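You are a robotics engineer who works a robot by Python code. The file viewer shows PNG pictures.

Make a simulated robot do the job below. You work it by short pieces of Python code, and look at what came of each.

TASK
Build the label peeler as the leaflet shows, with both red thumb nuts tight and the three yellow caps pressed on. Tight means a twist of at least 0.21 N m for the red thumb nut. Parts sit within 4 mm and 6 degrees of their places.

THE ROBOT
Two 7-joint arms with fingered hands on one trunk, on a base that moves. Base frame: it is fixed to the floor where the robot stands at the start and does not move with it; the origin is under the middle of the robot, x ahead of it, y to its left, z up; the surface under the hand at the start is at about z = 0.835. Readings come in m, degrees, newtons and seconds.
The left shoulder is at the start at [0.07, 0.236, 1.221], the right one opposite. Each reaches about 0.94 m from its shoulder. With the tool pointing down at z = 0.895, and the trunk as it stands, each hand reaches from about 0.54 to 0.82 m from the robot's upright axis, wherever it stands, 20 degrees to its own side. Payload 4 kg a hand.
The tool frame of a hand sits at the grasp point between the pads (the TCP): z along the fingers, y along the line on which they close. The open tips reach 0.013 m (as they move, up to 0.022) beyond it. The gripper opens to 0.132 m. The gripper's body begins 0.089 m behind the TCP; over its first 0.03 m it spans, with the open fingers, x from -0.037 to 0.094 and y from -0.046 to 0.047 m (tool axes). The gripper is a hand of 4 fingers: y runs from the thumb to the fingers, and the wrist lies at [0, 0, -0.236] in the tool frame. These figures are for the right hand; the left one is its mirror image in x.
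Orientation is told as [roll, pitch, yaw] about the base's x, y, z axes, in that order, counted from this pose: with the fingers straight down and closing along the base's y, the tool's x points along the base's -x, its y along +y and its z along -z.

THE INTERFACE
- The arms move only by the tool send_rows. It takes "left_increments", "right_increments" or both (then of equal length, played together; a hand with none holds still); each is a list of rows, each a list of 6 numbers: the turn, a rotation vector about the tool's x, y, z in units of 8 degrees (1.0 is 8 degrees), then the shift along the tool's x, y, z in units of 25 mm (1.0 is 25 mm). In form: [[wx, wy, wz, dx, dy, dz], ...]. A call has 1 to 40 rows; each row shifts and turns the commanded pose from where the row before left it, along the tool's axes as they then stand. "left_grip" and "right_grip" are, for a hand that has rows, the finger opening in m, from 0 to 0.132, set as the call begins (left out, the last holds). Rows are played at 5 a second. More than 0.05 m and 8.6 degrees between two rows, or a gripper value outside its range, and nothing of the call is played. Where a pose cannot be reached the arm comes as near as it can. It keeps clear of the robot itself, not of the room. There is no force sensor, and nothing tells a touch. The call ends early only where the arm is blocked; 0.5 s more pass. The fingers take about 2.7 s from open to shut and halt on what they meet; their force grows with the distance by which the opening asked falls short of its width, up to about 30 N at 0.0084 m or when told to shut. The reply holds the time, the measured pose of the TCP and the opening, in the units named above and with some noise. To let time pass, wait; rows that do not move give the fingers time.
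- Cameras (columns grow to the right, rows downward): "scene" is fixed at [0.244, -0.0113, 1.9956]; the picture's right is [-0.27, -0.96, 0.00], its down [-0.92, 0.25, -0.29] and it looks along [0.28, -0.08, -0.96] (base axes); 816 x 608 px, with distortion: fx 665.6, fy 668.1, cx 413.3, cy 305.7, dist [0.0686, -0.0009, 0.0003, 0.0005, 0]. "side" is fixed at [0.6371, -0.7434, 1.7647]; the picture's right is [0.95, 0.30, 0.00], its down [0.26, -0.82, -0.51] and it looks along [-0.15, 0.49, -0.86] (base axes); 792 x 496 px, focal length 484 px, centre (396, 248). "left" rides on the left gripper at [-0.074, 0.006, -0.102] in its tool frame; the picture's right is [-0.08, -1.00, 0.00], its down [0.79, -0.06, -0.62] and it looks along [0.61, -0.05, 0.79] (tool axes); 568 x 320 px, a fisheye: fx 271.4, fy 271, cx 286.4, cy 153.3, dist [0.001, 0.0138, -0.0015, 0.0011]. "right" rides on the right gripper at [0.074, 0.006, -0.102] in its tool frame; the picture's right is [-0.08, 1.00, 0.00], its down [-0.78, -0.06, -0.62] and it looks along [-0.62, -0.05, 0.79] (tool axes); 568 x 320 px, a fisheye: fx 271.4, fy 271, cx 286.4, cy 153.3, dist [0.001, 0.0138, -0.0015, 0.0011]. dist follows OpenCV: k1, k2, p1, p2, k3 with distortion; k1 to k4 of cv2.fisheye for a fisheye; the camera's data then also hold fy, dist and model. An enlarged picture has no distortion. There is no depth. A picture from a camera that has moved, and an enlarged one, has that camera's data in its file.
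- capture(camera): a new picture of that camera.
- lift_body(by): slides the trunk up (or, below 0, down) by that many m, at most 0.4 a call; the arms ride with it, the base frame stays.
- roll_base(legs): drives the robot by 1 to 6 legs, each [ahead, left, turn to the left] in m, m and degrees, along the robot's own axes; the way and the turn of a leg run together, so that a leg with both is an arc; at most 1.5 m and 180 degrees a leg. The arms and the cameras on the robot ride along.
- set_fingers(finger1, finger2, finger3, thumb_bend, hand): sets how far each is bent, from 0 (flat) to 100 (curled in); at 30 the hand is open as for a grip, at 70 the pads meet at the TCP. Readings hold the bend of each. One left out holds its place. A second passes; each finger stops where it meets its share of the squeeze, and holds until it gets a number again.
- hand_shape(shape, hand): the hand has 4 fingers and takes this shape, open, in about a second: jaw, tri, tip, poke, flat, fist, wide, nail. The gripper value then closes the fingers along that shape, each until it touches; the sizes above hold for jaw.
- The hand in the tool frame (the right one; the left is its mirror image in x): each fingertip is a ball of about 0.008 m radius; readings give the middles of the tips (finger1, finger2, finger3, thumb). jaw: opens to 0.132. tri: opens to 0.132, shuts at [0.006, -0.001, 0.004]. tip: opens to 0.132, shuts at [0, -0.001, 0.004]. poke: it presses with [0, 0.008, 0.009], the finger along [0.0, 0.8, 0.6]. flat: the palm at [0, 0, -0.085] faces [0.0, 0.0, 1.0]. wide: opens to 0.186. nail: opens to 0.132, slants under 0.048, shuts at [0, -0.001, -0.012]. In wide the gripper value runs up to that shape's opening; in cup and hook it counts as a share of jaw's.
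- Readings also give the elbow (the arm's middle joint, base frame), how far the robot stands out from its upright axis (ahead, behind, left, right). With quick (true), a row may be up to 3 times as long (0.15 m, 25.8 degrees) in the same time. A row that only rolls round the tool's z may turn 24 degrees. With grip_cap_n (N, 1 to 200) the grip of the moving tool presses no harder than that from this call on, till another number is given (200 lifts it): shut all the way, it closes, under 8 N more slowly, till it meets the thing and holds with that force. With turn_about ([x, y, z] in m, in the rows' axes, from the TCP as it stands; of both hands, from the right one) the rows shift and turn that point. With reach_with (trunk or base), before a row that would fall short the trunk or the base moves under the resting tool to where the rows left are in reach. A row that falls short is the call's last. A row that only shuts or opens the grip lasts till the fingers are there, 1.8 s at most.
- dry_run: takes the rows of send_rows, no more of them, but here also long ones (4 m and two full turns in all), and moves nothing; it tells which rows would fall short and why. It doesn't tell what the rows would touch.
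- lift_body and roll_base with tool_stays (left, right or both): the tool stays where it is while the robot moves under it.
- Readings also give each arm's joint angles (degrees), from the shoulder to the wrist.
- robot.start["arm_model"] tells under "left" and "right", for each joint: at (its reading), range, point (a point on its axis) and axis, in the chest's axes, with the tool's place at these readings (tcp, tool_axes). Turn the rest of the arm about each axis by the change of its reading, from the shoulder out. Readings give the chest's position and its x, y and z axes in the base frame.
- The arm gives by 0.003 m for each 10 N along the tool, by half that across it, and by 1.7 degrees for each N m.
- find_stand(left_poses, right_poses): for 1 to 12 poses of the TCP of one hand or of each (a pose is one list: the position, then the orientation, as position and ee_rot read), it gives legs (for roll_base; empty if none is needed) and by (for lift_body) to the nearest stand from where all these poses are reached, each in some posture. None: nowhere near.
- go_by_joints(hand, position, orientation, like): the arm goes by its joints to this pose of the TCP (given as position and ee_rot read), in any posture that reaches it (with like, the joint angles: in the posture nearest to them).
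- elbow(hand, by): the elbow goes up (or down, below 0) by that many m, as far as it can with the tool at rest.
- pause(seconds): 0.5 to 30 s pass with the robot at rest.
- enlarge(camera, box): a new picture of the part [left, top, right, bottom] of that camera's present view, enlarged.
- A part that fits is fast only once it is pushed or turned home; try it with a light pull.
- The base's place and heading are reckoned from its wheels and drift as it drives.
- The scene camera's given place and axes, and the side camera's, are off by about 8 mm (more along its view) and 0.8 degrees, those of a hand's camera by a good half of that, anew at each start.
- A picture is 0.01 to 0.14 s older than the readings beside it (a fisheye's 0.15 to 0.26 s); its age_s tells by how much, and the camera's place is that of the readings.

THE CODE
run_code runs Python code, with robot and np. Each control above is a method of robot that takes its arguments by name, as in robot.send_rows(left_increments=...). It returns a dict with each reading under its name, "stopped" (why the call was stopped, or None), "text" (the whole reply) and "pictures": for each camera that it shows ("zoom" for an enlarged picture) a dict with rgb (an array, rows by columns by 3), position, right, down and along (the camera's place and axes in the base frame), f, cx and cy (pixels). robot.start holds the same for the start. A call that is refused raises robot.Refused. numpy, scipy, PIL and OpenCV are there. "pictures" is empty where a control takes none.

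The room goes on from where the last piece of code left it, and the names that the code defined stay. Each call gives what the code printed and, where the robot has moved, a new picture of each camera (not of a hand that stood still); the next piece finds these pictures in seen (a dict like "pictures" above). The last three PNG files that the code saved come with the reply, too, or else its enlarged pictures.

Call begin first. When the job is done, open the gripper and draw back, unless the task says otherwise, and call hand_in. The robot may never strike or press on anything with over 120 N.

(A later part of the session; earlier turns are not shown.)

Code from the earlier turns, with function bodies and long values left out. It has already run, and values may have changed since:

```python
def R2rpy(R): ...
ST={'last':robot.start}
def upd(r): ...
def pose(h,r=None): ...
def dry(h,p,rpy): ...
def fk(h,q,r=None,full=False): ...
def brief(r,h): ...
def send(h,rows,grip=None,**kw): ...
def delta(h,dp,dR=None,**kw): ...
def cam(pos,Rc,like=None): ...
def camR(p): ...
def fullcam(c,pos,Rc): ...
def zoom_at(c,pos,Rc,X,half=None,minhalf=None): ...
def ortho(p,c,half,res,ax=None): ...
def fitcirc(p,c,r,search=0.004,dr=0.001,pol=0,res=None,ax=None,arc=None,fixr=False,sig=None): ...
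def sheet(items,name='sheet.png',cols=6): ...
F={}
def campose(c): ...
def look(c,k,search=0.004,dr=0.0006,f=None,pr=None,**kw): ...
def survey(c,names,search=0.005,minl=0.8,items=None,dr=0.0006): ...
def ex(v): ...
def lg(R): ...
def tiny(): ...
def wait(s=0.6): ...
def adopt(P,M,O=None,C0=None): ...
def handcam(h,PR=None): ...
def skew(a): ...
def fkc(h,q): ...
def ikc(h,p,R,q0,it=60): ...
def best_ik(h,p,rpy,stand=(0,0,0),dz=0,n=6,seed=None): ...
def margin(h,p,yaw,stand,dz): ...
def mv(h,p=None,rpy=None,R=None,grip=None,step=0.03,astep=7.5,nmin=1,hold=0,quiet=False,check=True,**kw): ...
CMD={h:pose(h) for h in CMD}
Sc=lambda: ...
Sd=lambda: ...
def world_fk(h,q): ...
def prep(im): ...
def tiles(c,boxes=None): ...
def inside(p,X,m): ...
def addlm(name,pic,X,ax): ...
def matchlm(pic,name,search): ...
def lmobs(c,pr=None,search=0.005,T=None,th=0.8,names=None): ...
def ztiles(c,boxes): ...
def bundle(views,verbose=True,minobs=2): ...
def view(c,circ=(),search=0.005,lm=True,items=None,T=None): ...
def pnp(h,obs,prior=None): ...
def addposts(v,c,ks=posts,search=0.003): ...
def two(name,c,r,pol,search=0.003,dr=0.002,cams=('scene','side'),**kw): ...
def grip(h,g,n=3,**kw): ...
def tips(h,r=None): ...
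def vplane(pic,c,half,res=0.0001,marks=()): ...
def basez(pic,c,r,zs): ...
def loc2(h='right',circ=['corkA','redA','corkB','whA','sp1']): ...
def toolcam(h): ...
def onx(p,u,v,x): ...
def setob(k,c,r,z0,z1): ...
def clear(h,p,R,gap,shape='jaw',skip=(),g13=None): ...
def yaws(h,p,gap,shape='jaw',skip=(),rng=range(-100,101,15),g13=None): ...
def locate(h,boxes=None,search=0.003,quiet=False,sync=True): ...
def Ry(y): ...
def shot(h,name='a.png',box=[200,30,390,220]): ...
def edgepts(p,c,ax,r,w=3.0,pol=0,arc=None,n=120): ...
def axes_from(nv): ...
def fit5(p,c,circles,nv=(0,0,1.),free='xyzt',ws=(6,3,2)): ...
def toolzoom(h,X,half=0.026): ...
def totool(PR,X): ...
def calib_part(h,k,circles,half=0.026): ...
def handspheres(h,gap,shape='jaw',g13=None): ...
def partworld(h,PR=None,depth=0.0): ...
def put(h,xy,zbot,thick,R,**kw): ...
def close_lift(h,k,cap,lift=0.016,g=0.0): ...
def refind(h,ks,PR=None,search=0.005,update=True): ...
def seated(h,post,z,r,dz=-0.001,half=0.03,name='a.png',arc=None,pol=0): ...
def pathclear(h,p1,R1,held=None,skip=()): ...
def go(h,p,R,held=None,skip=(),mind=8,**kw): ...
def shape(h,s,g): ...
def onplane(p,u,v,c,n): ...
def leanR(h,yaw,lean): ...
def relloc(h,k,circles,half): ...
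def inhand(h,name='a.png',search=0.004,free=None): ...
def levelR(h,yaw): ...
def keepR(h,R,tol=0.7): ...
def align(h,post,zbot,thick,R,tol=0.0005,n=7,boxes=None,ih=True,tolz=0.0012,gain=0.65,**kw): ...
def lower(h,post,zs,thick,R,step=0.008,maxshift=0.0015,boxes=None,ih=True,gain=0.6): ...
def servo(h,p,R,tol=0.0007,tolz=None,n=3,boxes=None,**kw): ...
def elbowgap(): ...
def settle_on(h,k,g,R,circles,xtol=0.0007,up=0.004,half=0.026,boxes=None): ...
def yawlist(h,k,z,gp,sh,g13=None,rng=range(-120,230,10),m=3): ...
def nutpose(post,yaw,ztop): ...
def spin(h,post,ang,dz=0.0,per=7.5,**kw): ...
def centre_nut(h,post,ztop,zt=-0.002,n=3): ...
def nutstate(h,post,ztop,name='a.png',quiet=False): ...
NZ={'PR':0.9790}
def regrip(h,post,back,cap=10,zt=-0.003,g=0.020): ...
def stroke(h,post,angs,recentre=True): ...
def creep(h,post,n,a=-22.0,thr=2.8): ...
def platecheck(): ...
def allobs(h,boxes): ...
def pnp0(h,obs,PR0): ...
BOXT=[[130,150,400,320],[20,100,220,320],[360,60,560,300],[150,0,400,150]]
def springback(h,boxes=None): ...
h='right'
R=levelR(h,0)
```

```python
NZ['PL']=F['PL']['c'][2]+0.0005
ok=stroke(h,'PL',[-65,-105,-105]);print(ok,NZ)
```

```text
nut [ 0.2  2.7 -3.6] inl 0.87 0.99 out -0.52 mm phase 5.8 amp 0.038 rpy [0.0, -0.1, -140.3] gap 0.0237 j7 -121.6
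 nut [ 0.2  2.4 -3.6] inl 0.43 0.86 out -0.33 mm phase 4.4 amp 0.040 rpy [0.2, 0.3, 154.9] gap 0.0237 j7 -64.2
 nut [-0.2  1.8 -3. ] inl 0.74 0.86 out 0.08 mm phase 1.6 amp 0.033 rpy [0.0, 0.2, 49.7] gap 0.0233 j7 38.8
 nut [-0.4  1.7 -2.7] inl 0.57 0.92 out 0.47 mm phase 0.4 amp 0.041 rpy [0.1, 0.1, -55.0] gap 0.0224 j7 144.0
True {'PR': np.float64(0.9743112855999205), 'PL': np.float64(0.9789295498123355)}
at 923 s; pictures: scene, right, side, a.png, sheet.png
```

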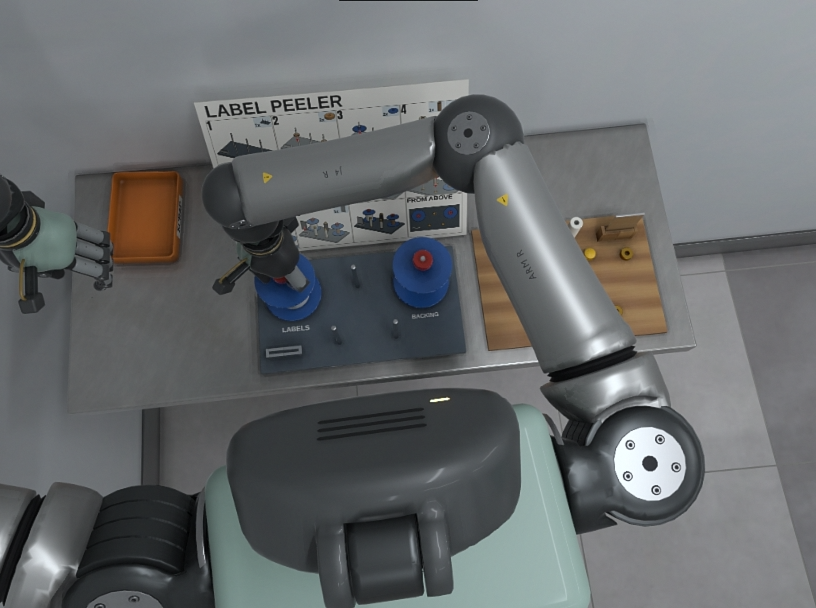

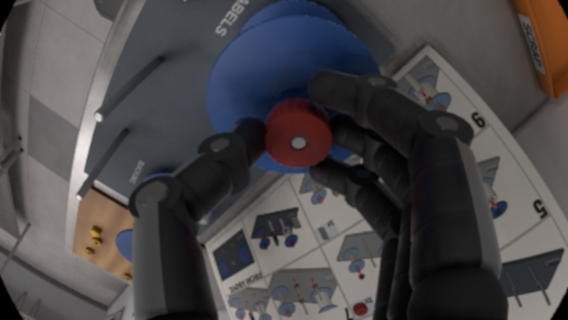

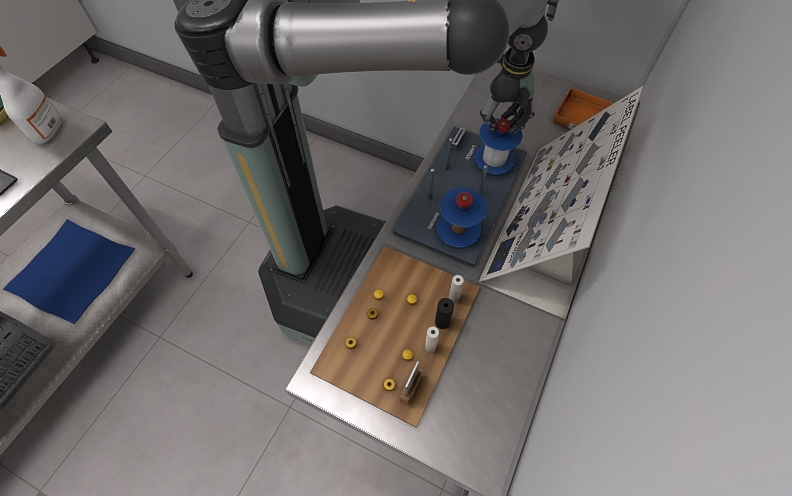

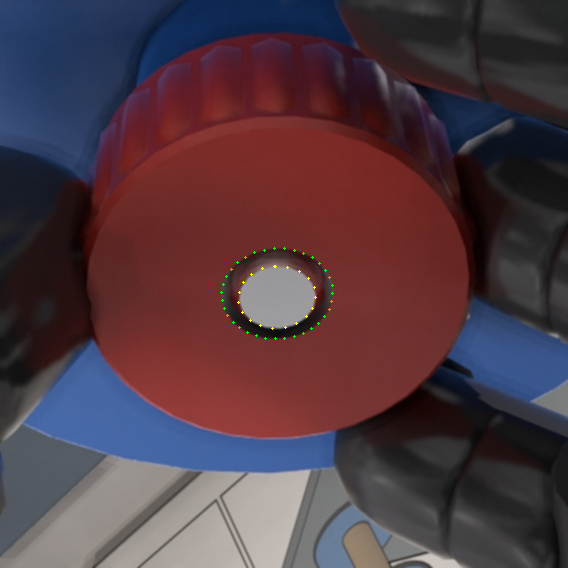

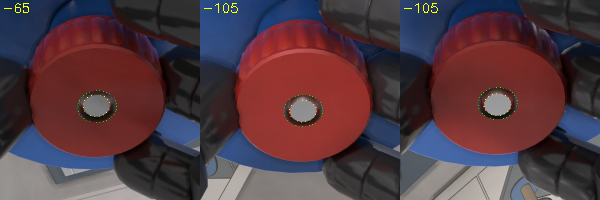

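```python
tot=275
for i in range(3):
    regrip(h,'PL',275)
    ok=stroke(h,'PL',[-135,-140]);tot+=275;print(tot,ok,NZ)
    if not ok: break
```

```text
nut [0.6 1.6 0.3] inl 0.98 1.00 out 0.46 mm phase -7.5 amp 0.021 rpy [0.2, -0.2, -140.2] gap 0.0473 j7 -121.6
 nut [ 1.2  2.2 -4.4] inl 0.71 1.00 out 0.39 mm phase 7.3 amp 0.021 rpy [0.2, -0.2, -140.2] gap 0.0473 j7 -121.6
 nut [ 0.4  3.2 -4.8] inl 0.63 1.00 out 0.35 mm phase -7.5 amp 0.023 rpy [0.2, -0.2, -140.2] gap 0.0473 j7 -121.6
 nut [-1.3  3.5 -0.6] inl 0.93 1.00 out 0.50 mm phase -7.5 amp 0.023 rpy [0.2, -0.2, -140.2] gap 0.0473 j7 -121.6
 nut [ 0.8  2.3 -4.3] inl 0.78 1.00 out 0.39 mm phase 5.3 amp 0.037 rpy [0.2, -0.2, -140.2] gap 0.0231 j7 -121.6
 nut [-3.3  2.6 -1.6] inl 0.47 0.92 out 0.99 mm phase -3.3 amp 0.042 rpy [0.6, 0.3, 84.8] gap 0.0212 j7 2.8
 nut [-3.1  3.8 -1.5] inl 0.34 0.90 out 1.47 mm phase -1.8 amp 0.042 rpy [0.0, 0.4, -55.1] gap 0.0216 j7 144.8
550 True {'PR': np.float64(0.9743112855999205), 'PL': np.float64(0.9779746887012244)}
 nut [ 0.   1.5 -1. ] inl 0.76 1.00 out 1.32 mm phase 5.1 amp 0.020 rpy [0.5, 0.1, -140.3] gap 0.0475 j7 -121.3
 nut [ 0.8  2.3 -2.2] inl 0.82 0.99 out 1.39 mm phase 5.2 amp 0.021 rpy [0.5, 0.1, -140.3] gap 0.0475 j7 -121.1
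 nut [-0.8  2.4 -2.9] inl 0.88 1.00 out 1.39 mm phase 5.1 amp 0.022 rpy [0.5, 0.1, -140.3] gap 0.0475 j7 -121.3
 nut [-0.3  2.  -2.8] inl 0.81 1.00 out 1.38 mm phase 5.1 amp 0.021 rpy [0.5, 0.1, -140.3] gap 0.0475 j7 -121.2
 nut [ 0.   2.2 -2.7] inl 0.75 1.00 out 1.37 mm phase 3.2 amp 0.031 rpy [0.5, 0.1, -140.3] gap 0.0238 j7 -121.2
 nut [ 0.5  1.3 -3.4] inl 0.38 0.90 out 2.06 mm phase 3.4 amp 0.025 rpy [-0.4, 0.7, 84.9] gap 0.0223 j7 3.4
 nut [-1.   2.3 -0.7] inl 0.58 0.88 out 2.53 mm phase -1.8 amp 0.045 rpy [-0.4, -0.2, -55.4] gap 0.0213 j7 144.6
825 True {'PR': np.float64(0.9743112855999205), 'PL': np.float64(0.9768682415950659)}
 nut [0.9 2.6 0.8] inl 0.57 0.94 out 2.19 mm phase 5.2 amp 0.019 rpy [0.0, 0.2, -140.9] gap 0.0475 j7 -120.8
 nut [ 0.   1.9 -2.5] inl 0.54 0.99 out 2.17 mm phase 5.2 amp 0.021 rpy [0.0, 0.2, -140.9] gap 0.0475 j7 -121.0
 nut [-0.3  2.1 -2.3] inl 0.53 0.99 out 2.14 mm phase 3.7 amp 0.030 rpy [-0.2, 0.4, -140.6] gap 0.0246 j7 -121.3
 nut [-0.7  2.  -1.7] inl 0.47 0.96 out 2.96 mm phase 1.7 amp 0.031 rpy [-0.3, -0.2, 84.3] gap 0.0245 j7 3.6
 nut [ 0.8  1.7 -3.6] inl 0.53 0.88 out 3.30 mm phase -1.4 amp 0.040 rpy [0.5, 0.4, -55.7] gap 0.0246 j7 144.7
1100 True {'PR': np.float64(0.9743112855999205), 'PL': np.float64(0.9761003887772065)}
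at 1004 s; pictures: scene, side, a.png, sheet.png
```

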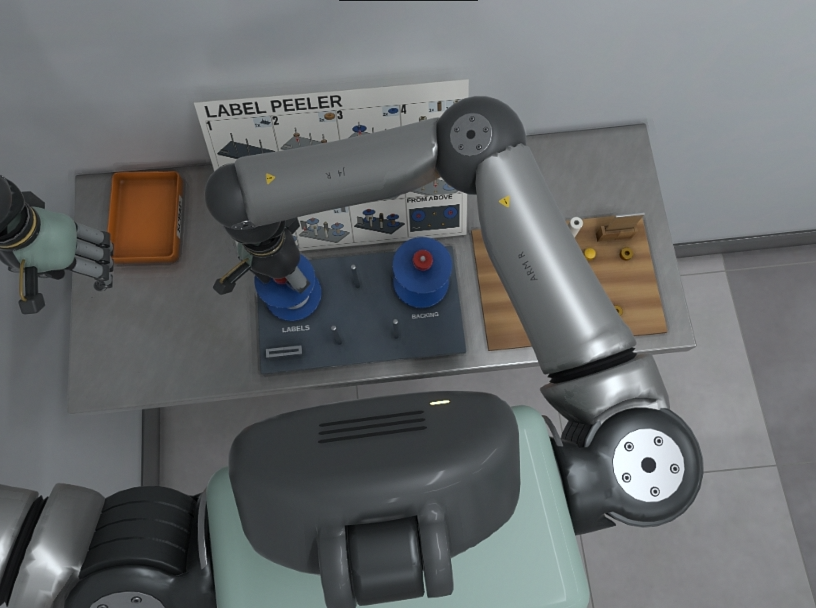

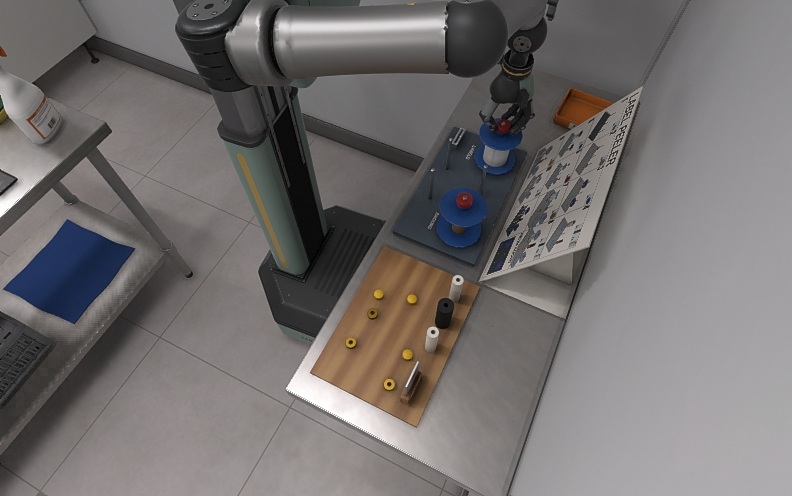

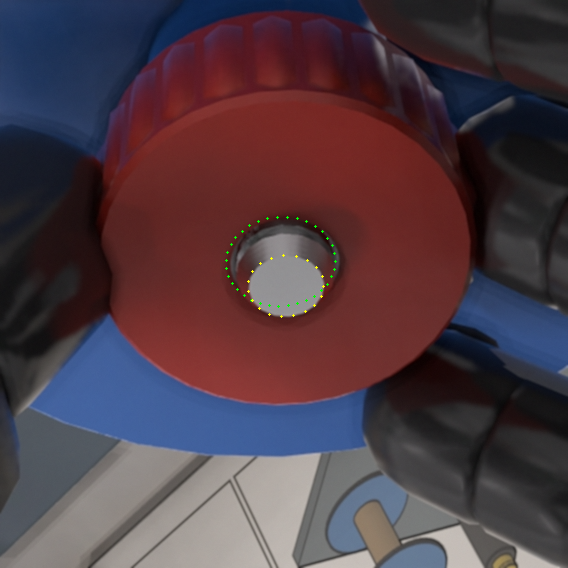

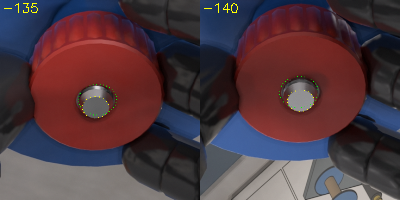

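```python
regrip(h,'PL',275)
ok=stroke(h,'PL',[-95,-90,-90]);tot+=275;print(tot,ok,NZ)
```

```text
nut [0.4 1.9 0.9] inl 0.53 1.00 out 3.27 mm phase 5.4 amp 0.021 rpy [0.1, -0.5, -140.8] gap 0.049 j7 -121.1
 nut [-0.6  2.1 -2.9] inl 0.49 1.00 out 3.17 mm phase 5.4 amp 0.024 rpy [0.1, -0.5, -140.9] gap 0.049 j7 -121.3
 nut [-0.6  2.4 -2.8] inl 0.49 1.00 out 3.17 mm phase 3.7 amp 0.034 rpy [0.1, -0.5, -140.9] gap 0.0258 j7 -121.3
 nut [ 0.8  1.9 -4. ] inl 0.55 0.82 out 3.76 mm phase 2.0 amp 0.031 rpy [0.3, 0.1, 124.1] gap 0.023 j7 -36.3
 nut [-1.7  1.6 -1.6] inl 0.45 0.92 out 4.26 mm phase -0.6 amp 0.040 rpy [-0.3, 0.3, 34.1] gap 0.0231 j7 54.9
 nut [-1.4  2.7 -2.7] inl 0.52 0.88 out 4.43 mm phase -1.7 amp 0.044 rpy [-0.4, 0.0, -55.6] gap 0.023 j7 144.1
1375 True {'PR': np.float64(0.9743112855999205), 'PL': np.float64(0.9749678859612044)}
at 1030 s; pictures: scene, side, a.png, sheet.png
```

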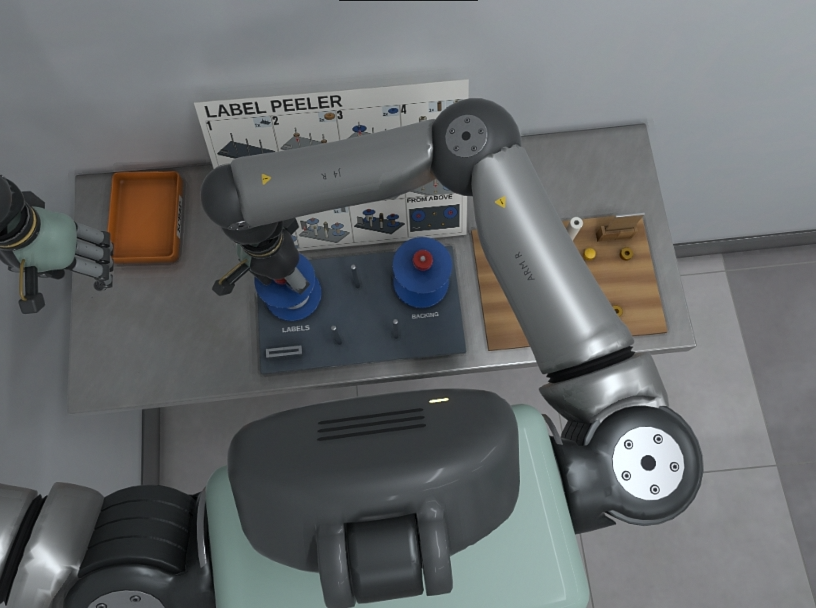

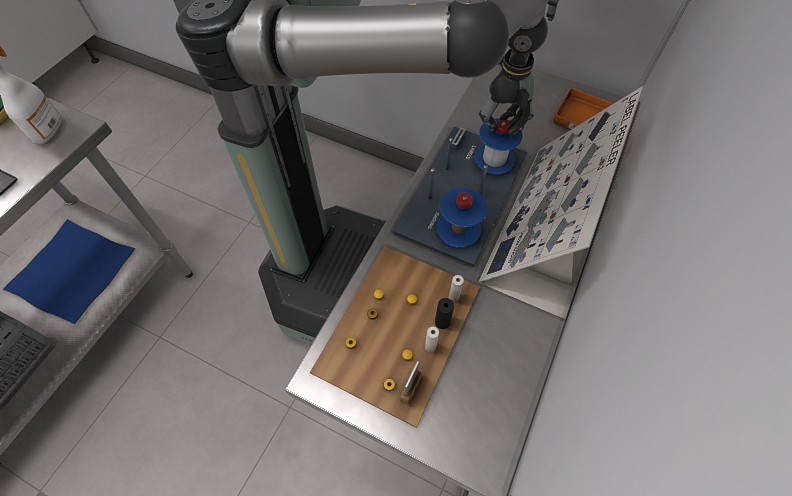

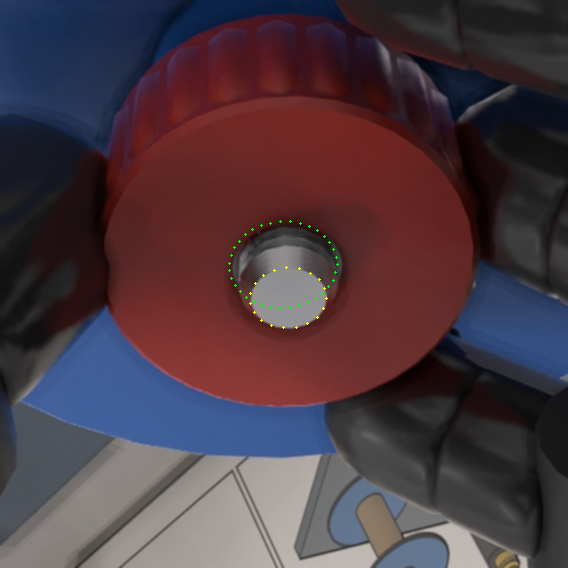

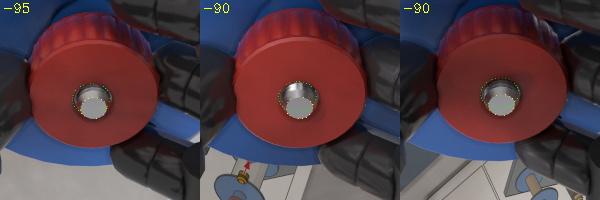

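```python
regrip(h,'PL',255)
ok=creep(h,'PL',9);print(ok)
```

```text
nut [-0.2  1.7  0. ] inl 0.53 1.00 out 4.20 mm phase 0.7 amp 0.025 rpy [0.1, 0.0, -160.6] gap 0.0479 j7 -102.1
 nut [ 0.1  2.  -4.4] inl 0.34 1.00 out 4.25 mm phase 0.6 amp 0.027 rpy [0.1, -0.1, -160.6] gap 0.0479 j7 -102.1
 nut [-1.7  3.1 -1.4] inl 0.42 1.00 out 4.93 mm phase 0.6 amp 0.026 rpy [0.1, -0.1, -160.6] gap 0.0479 j7 -102.1
 nut [ 1.6  3.2 -3.9] inl 0.43 1.00 out 4.73 mm phase 0.4 amp 0.024 rpy [0.1, -0.1, -160.6] gap 0.0479 j7 -101.9
 nut [-0.1  2.1 -1.8] inl 0.43 1.00 out 4.84 mm phase -1.4 amp 0.030 rpy [0.2, -0.1, -160.5] gap 0.0251 j7 -102.1
 nut [ 0.7  2.7 -2.7] inl 0.66 1.00 out 4.43 mm phase -4.1 amp 0.039 rpy [-0.2, 0.1, 177.3] gap 0.0223 j7 -82.6
 nut [ 0.3  3.  -2.4] inl 0.47 0.93 out 4.48 mm phase -4.9 amp 0.045 rpy [-0.1, 0.0, 155.5] gap 0.0224 j7 -63.5
 nut [ 0.   2.5 -2.2] inl 0.47 0.81 out 4.73 mm phase 7.1 amp 0.050 rpy [0.1, 0.2, 133.7] gap 0.0224 j7 -43.9
SLIP -2.9461861608993694
False
at 1054 s; pictures: scene, right, side, a.png, sheet.png
```

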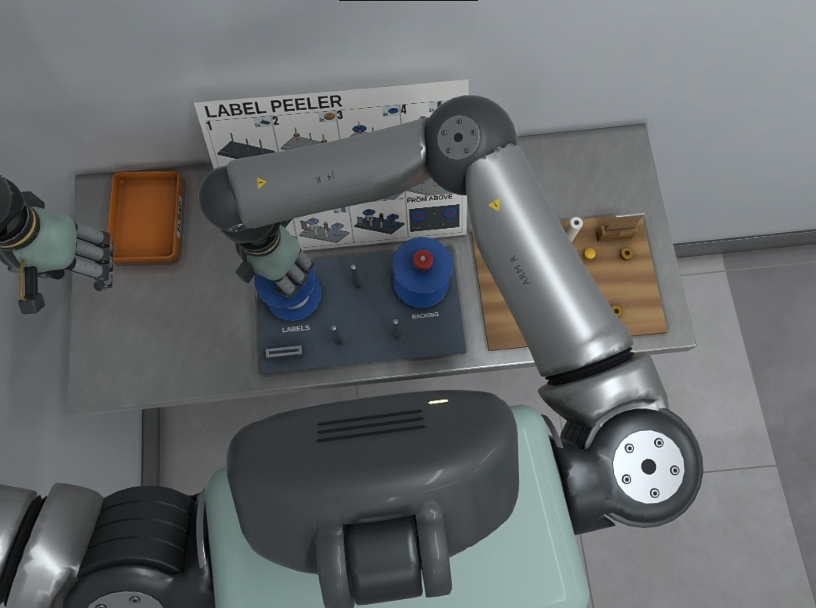

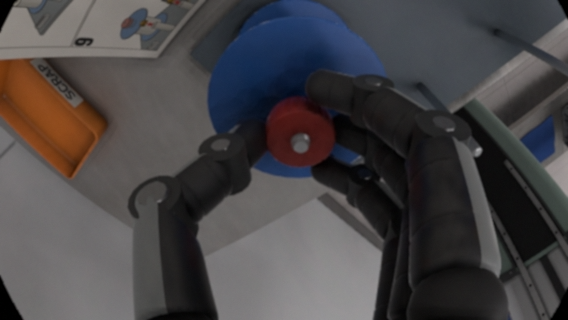

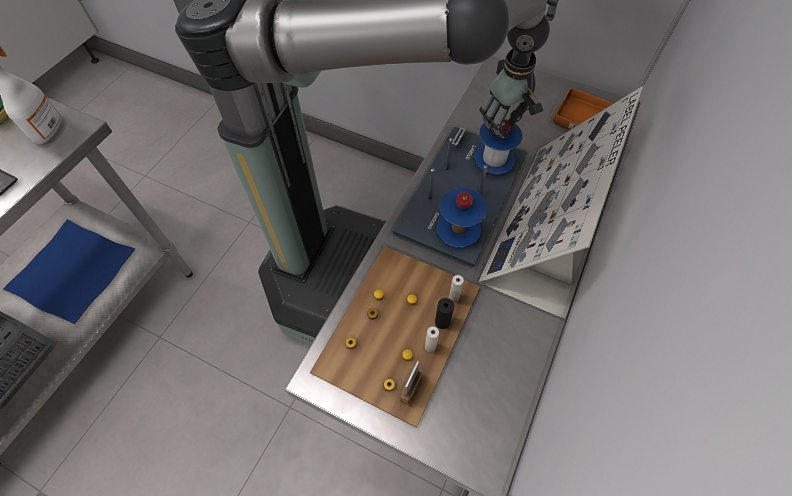

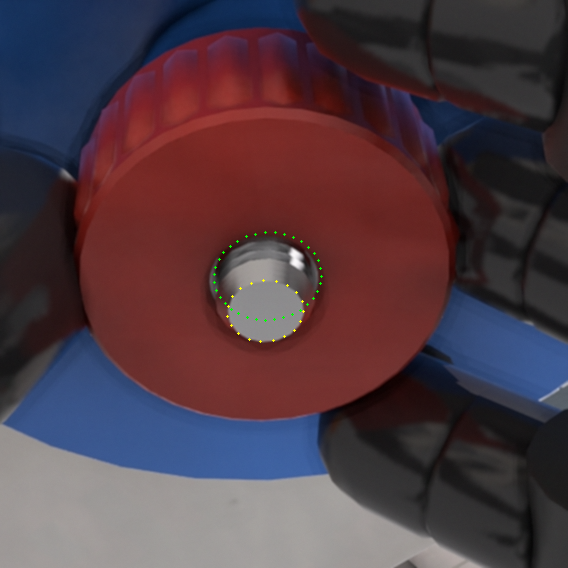

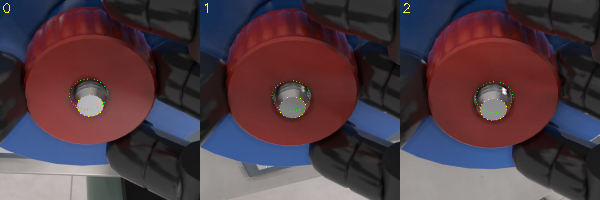

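```python
def creep2(h,post,n,a=-5.0,nsl=3):
    s0=nutstate(h,post,NZ[post],quiet=True);y0=ST['last'][h+'_ee_rot'][2];cum=0;k=0;out=[]
    for i in range(n):
        spin(h,post,a,per=5.6);wait(0.5);s=nutstate(h,post,NZ[post],quiet=True);y=ST['last'][h+'_ee_rot'][2]
        dp=(s['phase']-s0['phase']+7.5)%15-7.5;dy=(y-y0+180)%360-180;s0=s;y0=y
        print('  dyaw %.1f dphase %.1f'%(dy,dp),'c',(s['c']*1000).round(1),'yaw',y,'gap',ST['last'][h+'_finger_gap'])
        k=k+1 if abs(dp)>0.7*abs(a) else 0
        if k>=nsl: return False
    return True
print(creep2(h,'PL',20))
```

```text
dyaw -5.1 dphase -0.6 c [ 0.1  2.5 -2.3] yaw 128.6 gap 0.0222
  dyaw -5.0 dphase -0.5 c [ 0.2  2.2 -2.1] yaw 123.6 gap 0.0225
  dyaw -5.0 dphase -0.8 c [ 0.5  2.2 -2. ] yaw 118.6 gap 0.0222
  dyaw -4.9 dphase -0.0 c [ 1.   1.8 -3. ] yaw 113.7 gap 0.0219
  dyaw -5.0 dphase -1.9 c [ 0.3  2.3 -3.1] yaw 108.7 gap 0.0218
  dyaw -5.3 dphase -2.1 c [-0.8  2.6 -1.9] yaw 103.4 gap 0.0223
  dyaw -4.9 dphase -0.6 c [-0.8  2.7 -1.5] yaw 98.5 gap 0.022
  dyaw -5.1 dphase -0.1 c [ 0.2  3.2 -2.9] yaw 93.4 gap 0.0219
  dyaw -4.8 dphase -0.4 c [ 0.2  3.2 -2.8] yaw 88.6 gap 0.0219
  dyaw -5.0 dphase -0.7 c [ 0.8  3.3 -3.7] yaw 83.6 gap 0.0218
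  dyaw -4.8 dphase -2.5 c [ 0.2  2.5 -2.3] yaw 78.8 gap 0.0218
  dyaw -5.4 dphase -0.6 c [ 0.3  2.7 -2.3] yaw 73.4 gap 0.0221
  dyaw -4.6 dphase -0.6 c [ 0.7  2.9 -2.7] yaw 68.8 gap 0.021
  dyaw -5.1 dphase -4.7 c [ 1.4  2.8 -2.3] yaw 63.7 gap 0.0208
  dyaw -5.1 dphase -5.3 c [ 1.4  2.5 -2.6] yaw 58.6 gap 0.0221
  dyaw -5.1 dphase -5.1 c [ 1.8  2.8 -2.9] yaw 53.5 gap 0.0215
False
at 1072 s; pictures: scene, right, side, a.png
```

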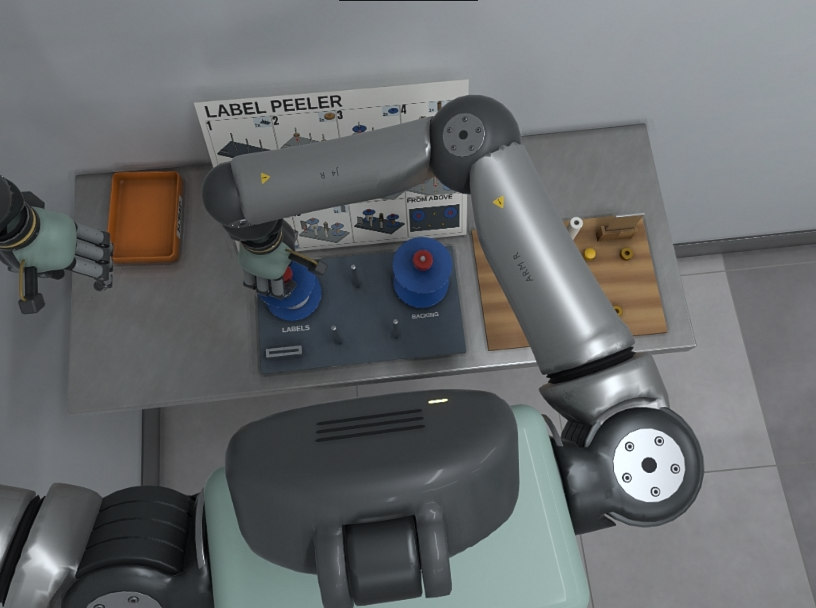

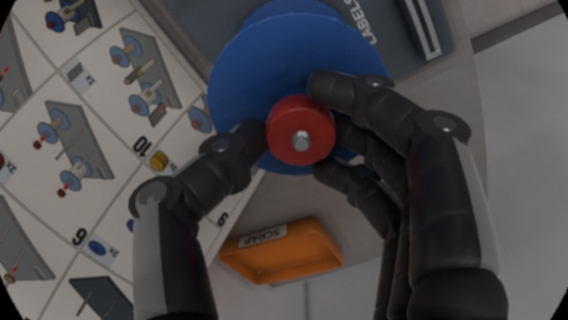

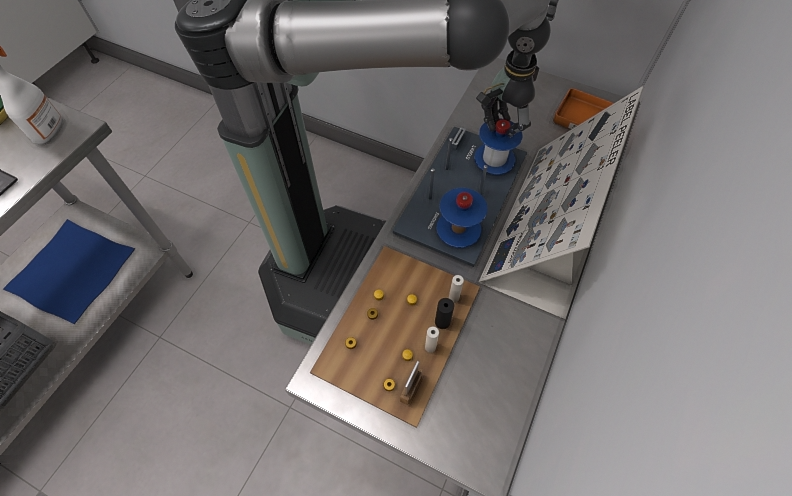

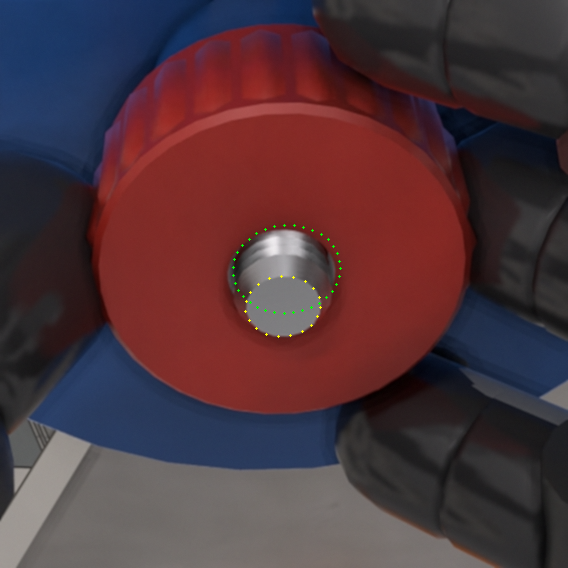

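```python
grip(h,0.048,1);wait(0.8);CMD[h]=pose(h)
mv(h,CMD[h][0]+[0,0,0.03],step=0.012,quiet=True);wait()
shape(h,'tip',0.048);NOFF=np.array([0,-0.0007,0])
NZ['PL']=0.9747
print([(y,clear(h,nutpose('PL',y,0.973)[0],Ry(y),0.048,'tip',['PL'])) for y in range(-30,90,15)])
p,R=nutpose('PL',50,NZ['PL'])
mv(h,p+[0,0,0.012],R=R,step=0.01,quiet=True);wait();locate(h,BOXT)
mv(h,p,R=R,step=0.006,quiet=True);wait()
s=centre_nut(h,'PL',NZ['PL'],-0.003,n=5);tips(h)
```

```text
[(-30, (np.float64(12.0), 'dL2')), (-15, (np.float64(12.0), 'dL2')), (0, (np.float64(12.0), 'dL2')), (15, (np.float64(12.0), 'dL2')), (30, (np.float64(12.0), 'dL2')), (45, (np.float64(12.0), 'dL2')), (60, (np.float64(12.0), 'dL2')), (75, (np.float64(12.0), 'dL2'))]
 loc right 16 [0.635  0.0868 0.9839] [-0.01 -0.42 50.12] -cmd [-0.9 -1.1 -0.8] -meas [ 0.  -0.1 -0.2] sd [0.08 0.09 0.1 ]
 nut [ 0.6 -1.7 -1.5] inl 0.42 0.94 out 5.11 mm phase -7.1 amp 0.020 rpy [-0.1, 0.1, 50.2] gap 0.0488 j7 39.0
 nut [ 0.2 -0.6 -1.9] inl 0.42 0.94 out 5.11 mm phase -7.0 amp 0.020 rpy [-0.1, 0.1, 50.2] gap 0.0488 j7 38.9
 nut [-0.3 -0.9 -2.8] inl 0.45 0.93 out 5.10 mm phase -6.9 amp 0.022 rpy [-0.1, 0.1, 50.2] gap 0.0488 j7 38.8
tip gap 0.0488 bend [2.0, 56.0, 1.0, 55.0] [[23.2, 100.3, -10.3], [-0.5, 31.0, 5.3], [-22.9, 102.7, -12.8], [0.3, -33.1, 3.5]]
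at 1085 s; pictures: scene, right, side, a.png
```

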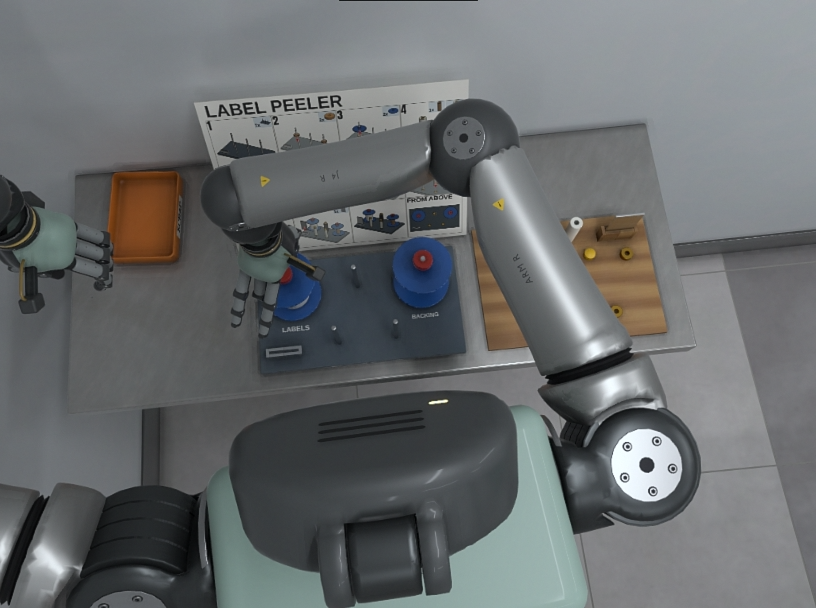

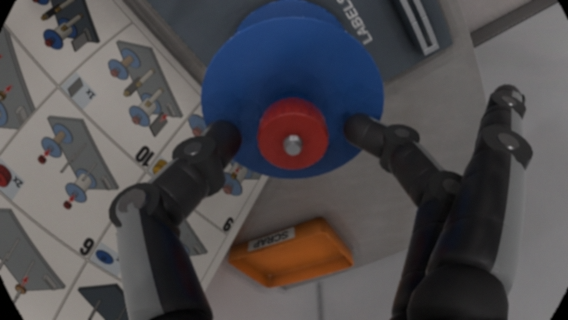

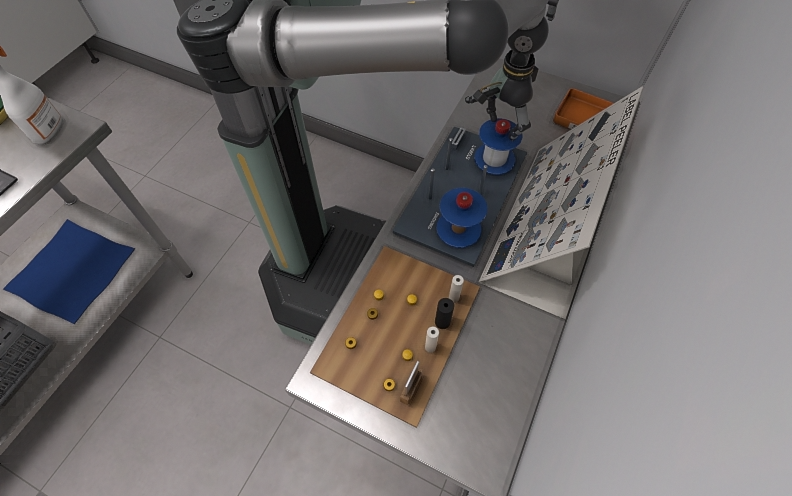

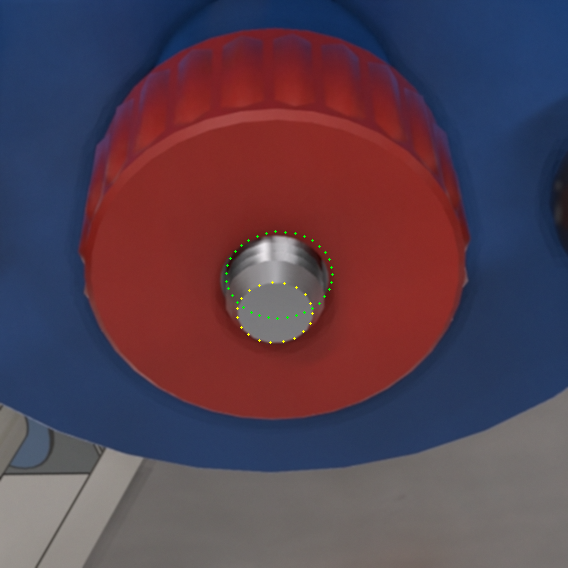

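```python
CMD[h]=(np.array([*F['PL']['c'][:2],CMD[h][0][2]])-CMD[h][1]@(s['c']*[1,1,0]),CMD[h][1])
PA0=CMD[h]
grip(h,0.015,1,grip_cap_n=25);wait(1);tips(h);nutstate(h,'PL',NZ['PL'],name='b.png')
print(creep2(h,'PL',8,nsl=4));tips(h)
```

```text
tip gap 0.0279 bend [26.0, 63.0, 22.0, 62.0] [[23.0, 78.6, 2.8], [-0.2, 20.6, 4.6], [-22.7, 81.5, 2.9], [0.5, -21.5, 3.3]]
 nut [-0.6 -0.7 -3.3] inl 0.58 0.94 out 5.06 mm phase 7.0 amp 0.025 rpy [-0.1, 0.1, 49.9] gap 0.0279 j7 39.1
  dyaw -5.0 dphase -2.5 c [-0.5 -0.6 -3.1] yaw 44.9 gap 0.0278
  dyaw -5.0 dphase -0.5 c [-0.6 -0.5 -2.9] yaw 39.9 gap 0.0278
  dyaw -4.8 dphase -0.6 c [-0.5 -0.7 -2.9] yaw 35.1 gap 0.0275
  dyaw -5.1 dphase -0.3 c [-0.5 -0.6 -3.1] yaw 30.0 gap 0.0275
  dyaw -4.8 dphase -0.2 c [-0.5 -0.5 -2.8] yaw 25.2 gap 0.0275
  dyaw -5.2 dphase -0.3 c [-0.4 -0.6 -2.8] yaw 20.0 gap 0.0275
  dyaw -4.8 dphase -0.5 c [-0.5 -0.5 -2.7] yaw 15.2 gap 0.0275
  dyaw -5.0 dphase -0.4 c [-0.3 -0.6 -2.9] yaw 10.2 gap 0.0275
True
tip gap 0.0275 bend [26.0, 63.0, 22.0, 62.0] [[23.0, 78.6, 2.8], [-0.2, 20.6, 4.6], [-22.7, 81.5, 2.9], [0.5, -21.5, 3.3]]
at 1097 s; pictures: scene, right, side, b.png, a.png
```

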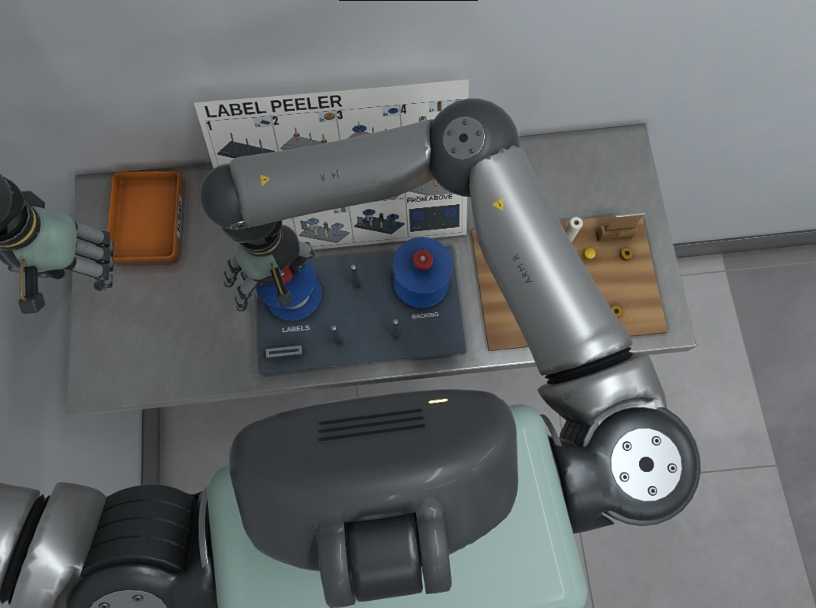

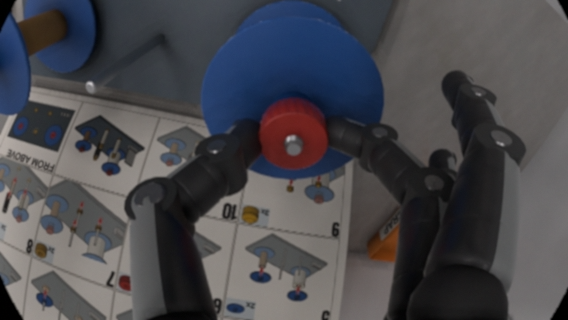

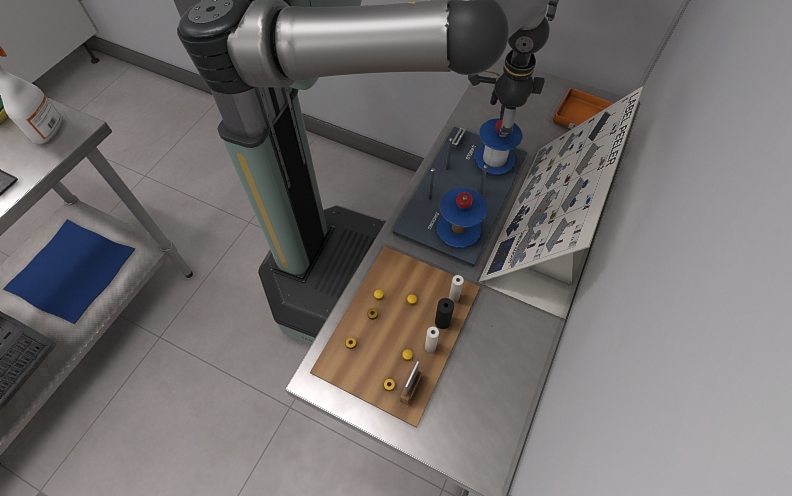

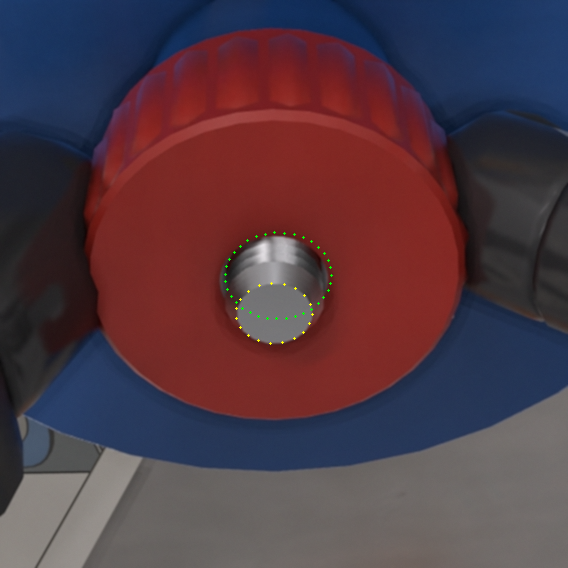

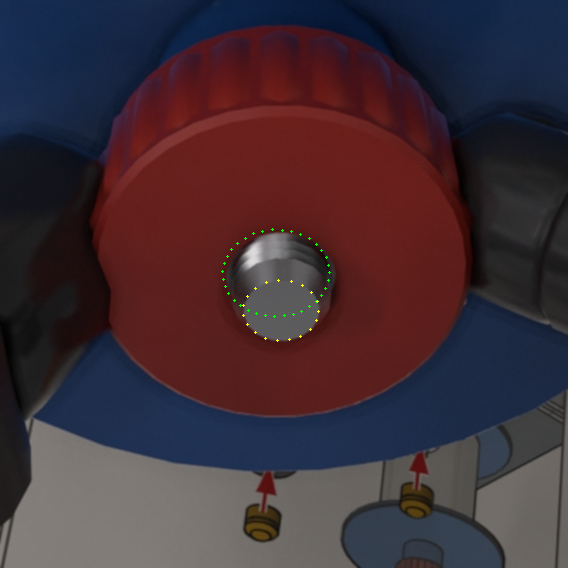

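```python
print(creep2(h,'PL',8,nsl=3));tips(h)
```

```text
dyaw -5.1 dphase -0.4 c [-0.3 -0.6 -2.7] yaw 5.1 gap 0.0275
  dyaw -5.1 dphase -0.2 c [-0.3 -0.7 -2.7] yaw 0.0 gap 0.0274
  dyaw -4.7 dphase -0.6 c [-0.3 -0.7 -2.6] yaw -4.7 gap 0.0274
  dyaw -5.0 dphase -0.5 c [-0.3 -0.7 -2.7] yaw -9.7 gap 0.0274
  dyaw -4.9 dphase -0.3 c [-0.3 -0.8 -2.7] yaw -14.6 gap 0.0274
  dyaw -5.2 dphase -0.7 c [ 0.2 -0.7 -3.3] yaw -19.8 gap 0.0274
  dyaw -5.0 dphase -0.5 c [ 0.1 -0.7 -3.4] yaw -24.8 gap 0.0274
  dyaw -5.0 dphase -0.5 c [ 0.4 -0.8 -3.4] yaw -29.8 gap 0.0273
True
tip gap 0.0273 bend [26.0, 64.0, 22.0, 62.0] [[23.0, 78.6, 2.8], [0.3, 19.1, 3.2], [-22.7, 81.5, 2.9], [0.5, -21.5, 3.3]]
at 1106 s; pictures: scene, right, side, a.png
```

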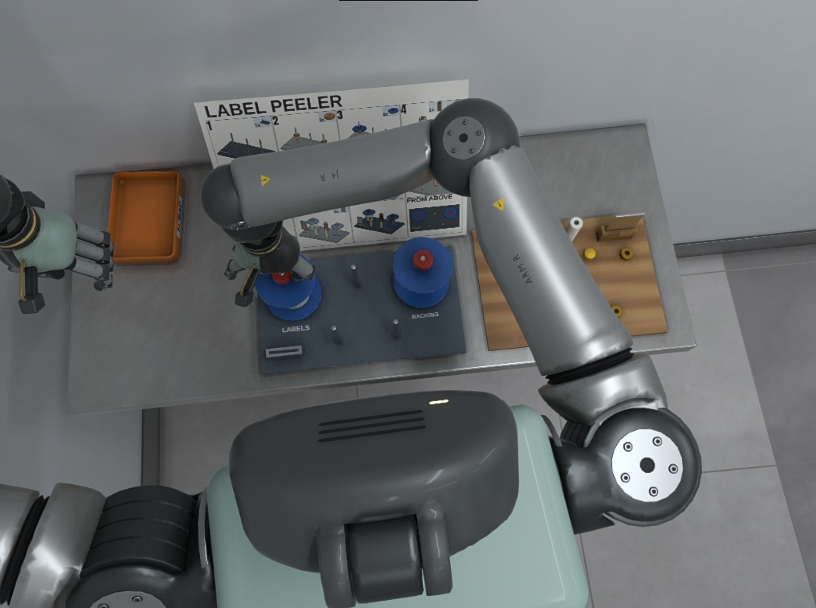

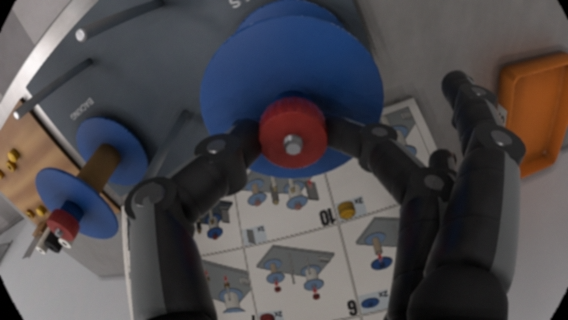

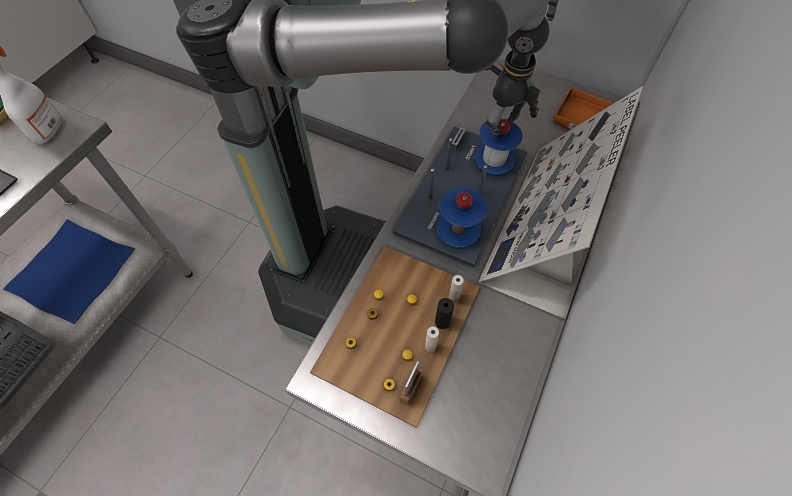

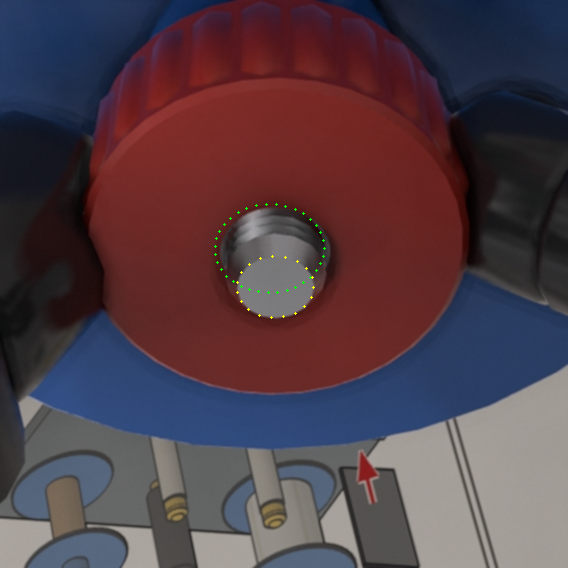

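```python
springback(h)
def retip(h,post,back,cap,g=0.015,zt=-0.003):
    grip(h,0.048,1);wait(0.8);P,Rr=pose(h);CMD[h]=(P,Rr);y=R2rpy(Rr)[2]
    if np.abs(R2rpy(Rr)[:2]).max()>0.4: mv(h,R=Ry(y),quiet=True)
    CMD[h]=(np.array([*F[post]['c'][:2],CMD[h][0][2]])-CMD[h][1]@NOFF,CMD[h][1])
    if back: spin(h,post,back);wait()
    s=centre_nut(h,post,NZ[post],zt,n=5)
    CMD[h]=(np.array([*F[post]['c'][:2],CMD[h][0][2]])-CMD[h][1]@(s['c']*[1,1,0]),CMD[h][1])
    grip(h,g,1,grip_cap_n=cap);wait(1)
retip(h,'PL',80,25)
print(creep2(h,'PL',8,nsl=3));tips(h)
```

```text
springback n=15 dp [0.35 0.94 0.57] drot [-0.068 -0.024 -0.366] sd 0.023 => 0.22 N m readings [-0.1, 0.1, -29.8] [-0.2, 0.0, -30.2] 118.5 118.8
 nut [ 1.  -0.4 -3. ] inl 0.42 0.94 out 5.23 mm phase 3.0 amp 0.022 rpy [-0.1, 0.1, 49.6] gap 0.0485 j7 46.9
 nut [ 0.5 -1.1 -2.8] inl 0.42 0.94 out 5.43 mm phase 2.9 amp 0.021 rpy [-0.1, 0.1, 49.6] gap 0.0485 j7 47.1
  dyaw -4.7 dphase -3.9 c [ 0.5 -0.9 -3.7] yaw 45.2 gap 0.0268
  dyaw -5.2 dphase -5.1 c [ 0.8 -0.8 -2.4] yaw 40.0 gap 0.0264
  dyaw -5.2 dphase -5.0 c [ 0.1 -1.1 -3.7] yaw 34.8 gap 0.0264
False
tip gap 0.0264 bend [26.0, 64.0, 24.0, 62.0] [[22.8, 78.5, 4.0], [-0.3, 19.5, 4.3], [-22.9, 79.9, 3.2], [0.9, -22.6, 2.5]]
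at 1120 s; pictures: scene, right, side, a.png
```

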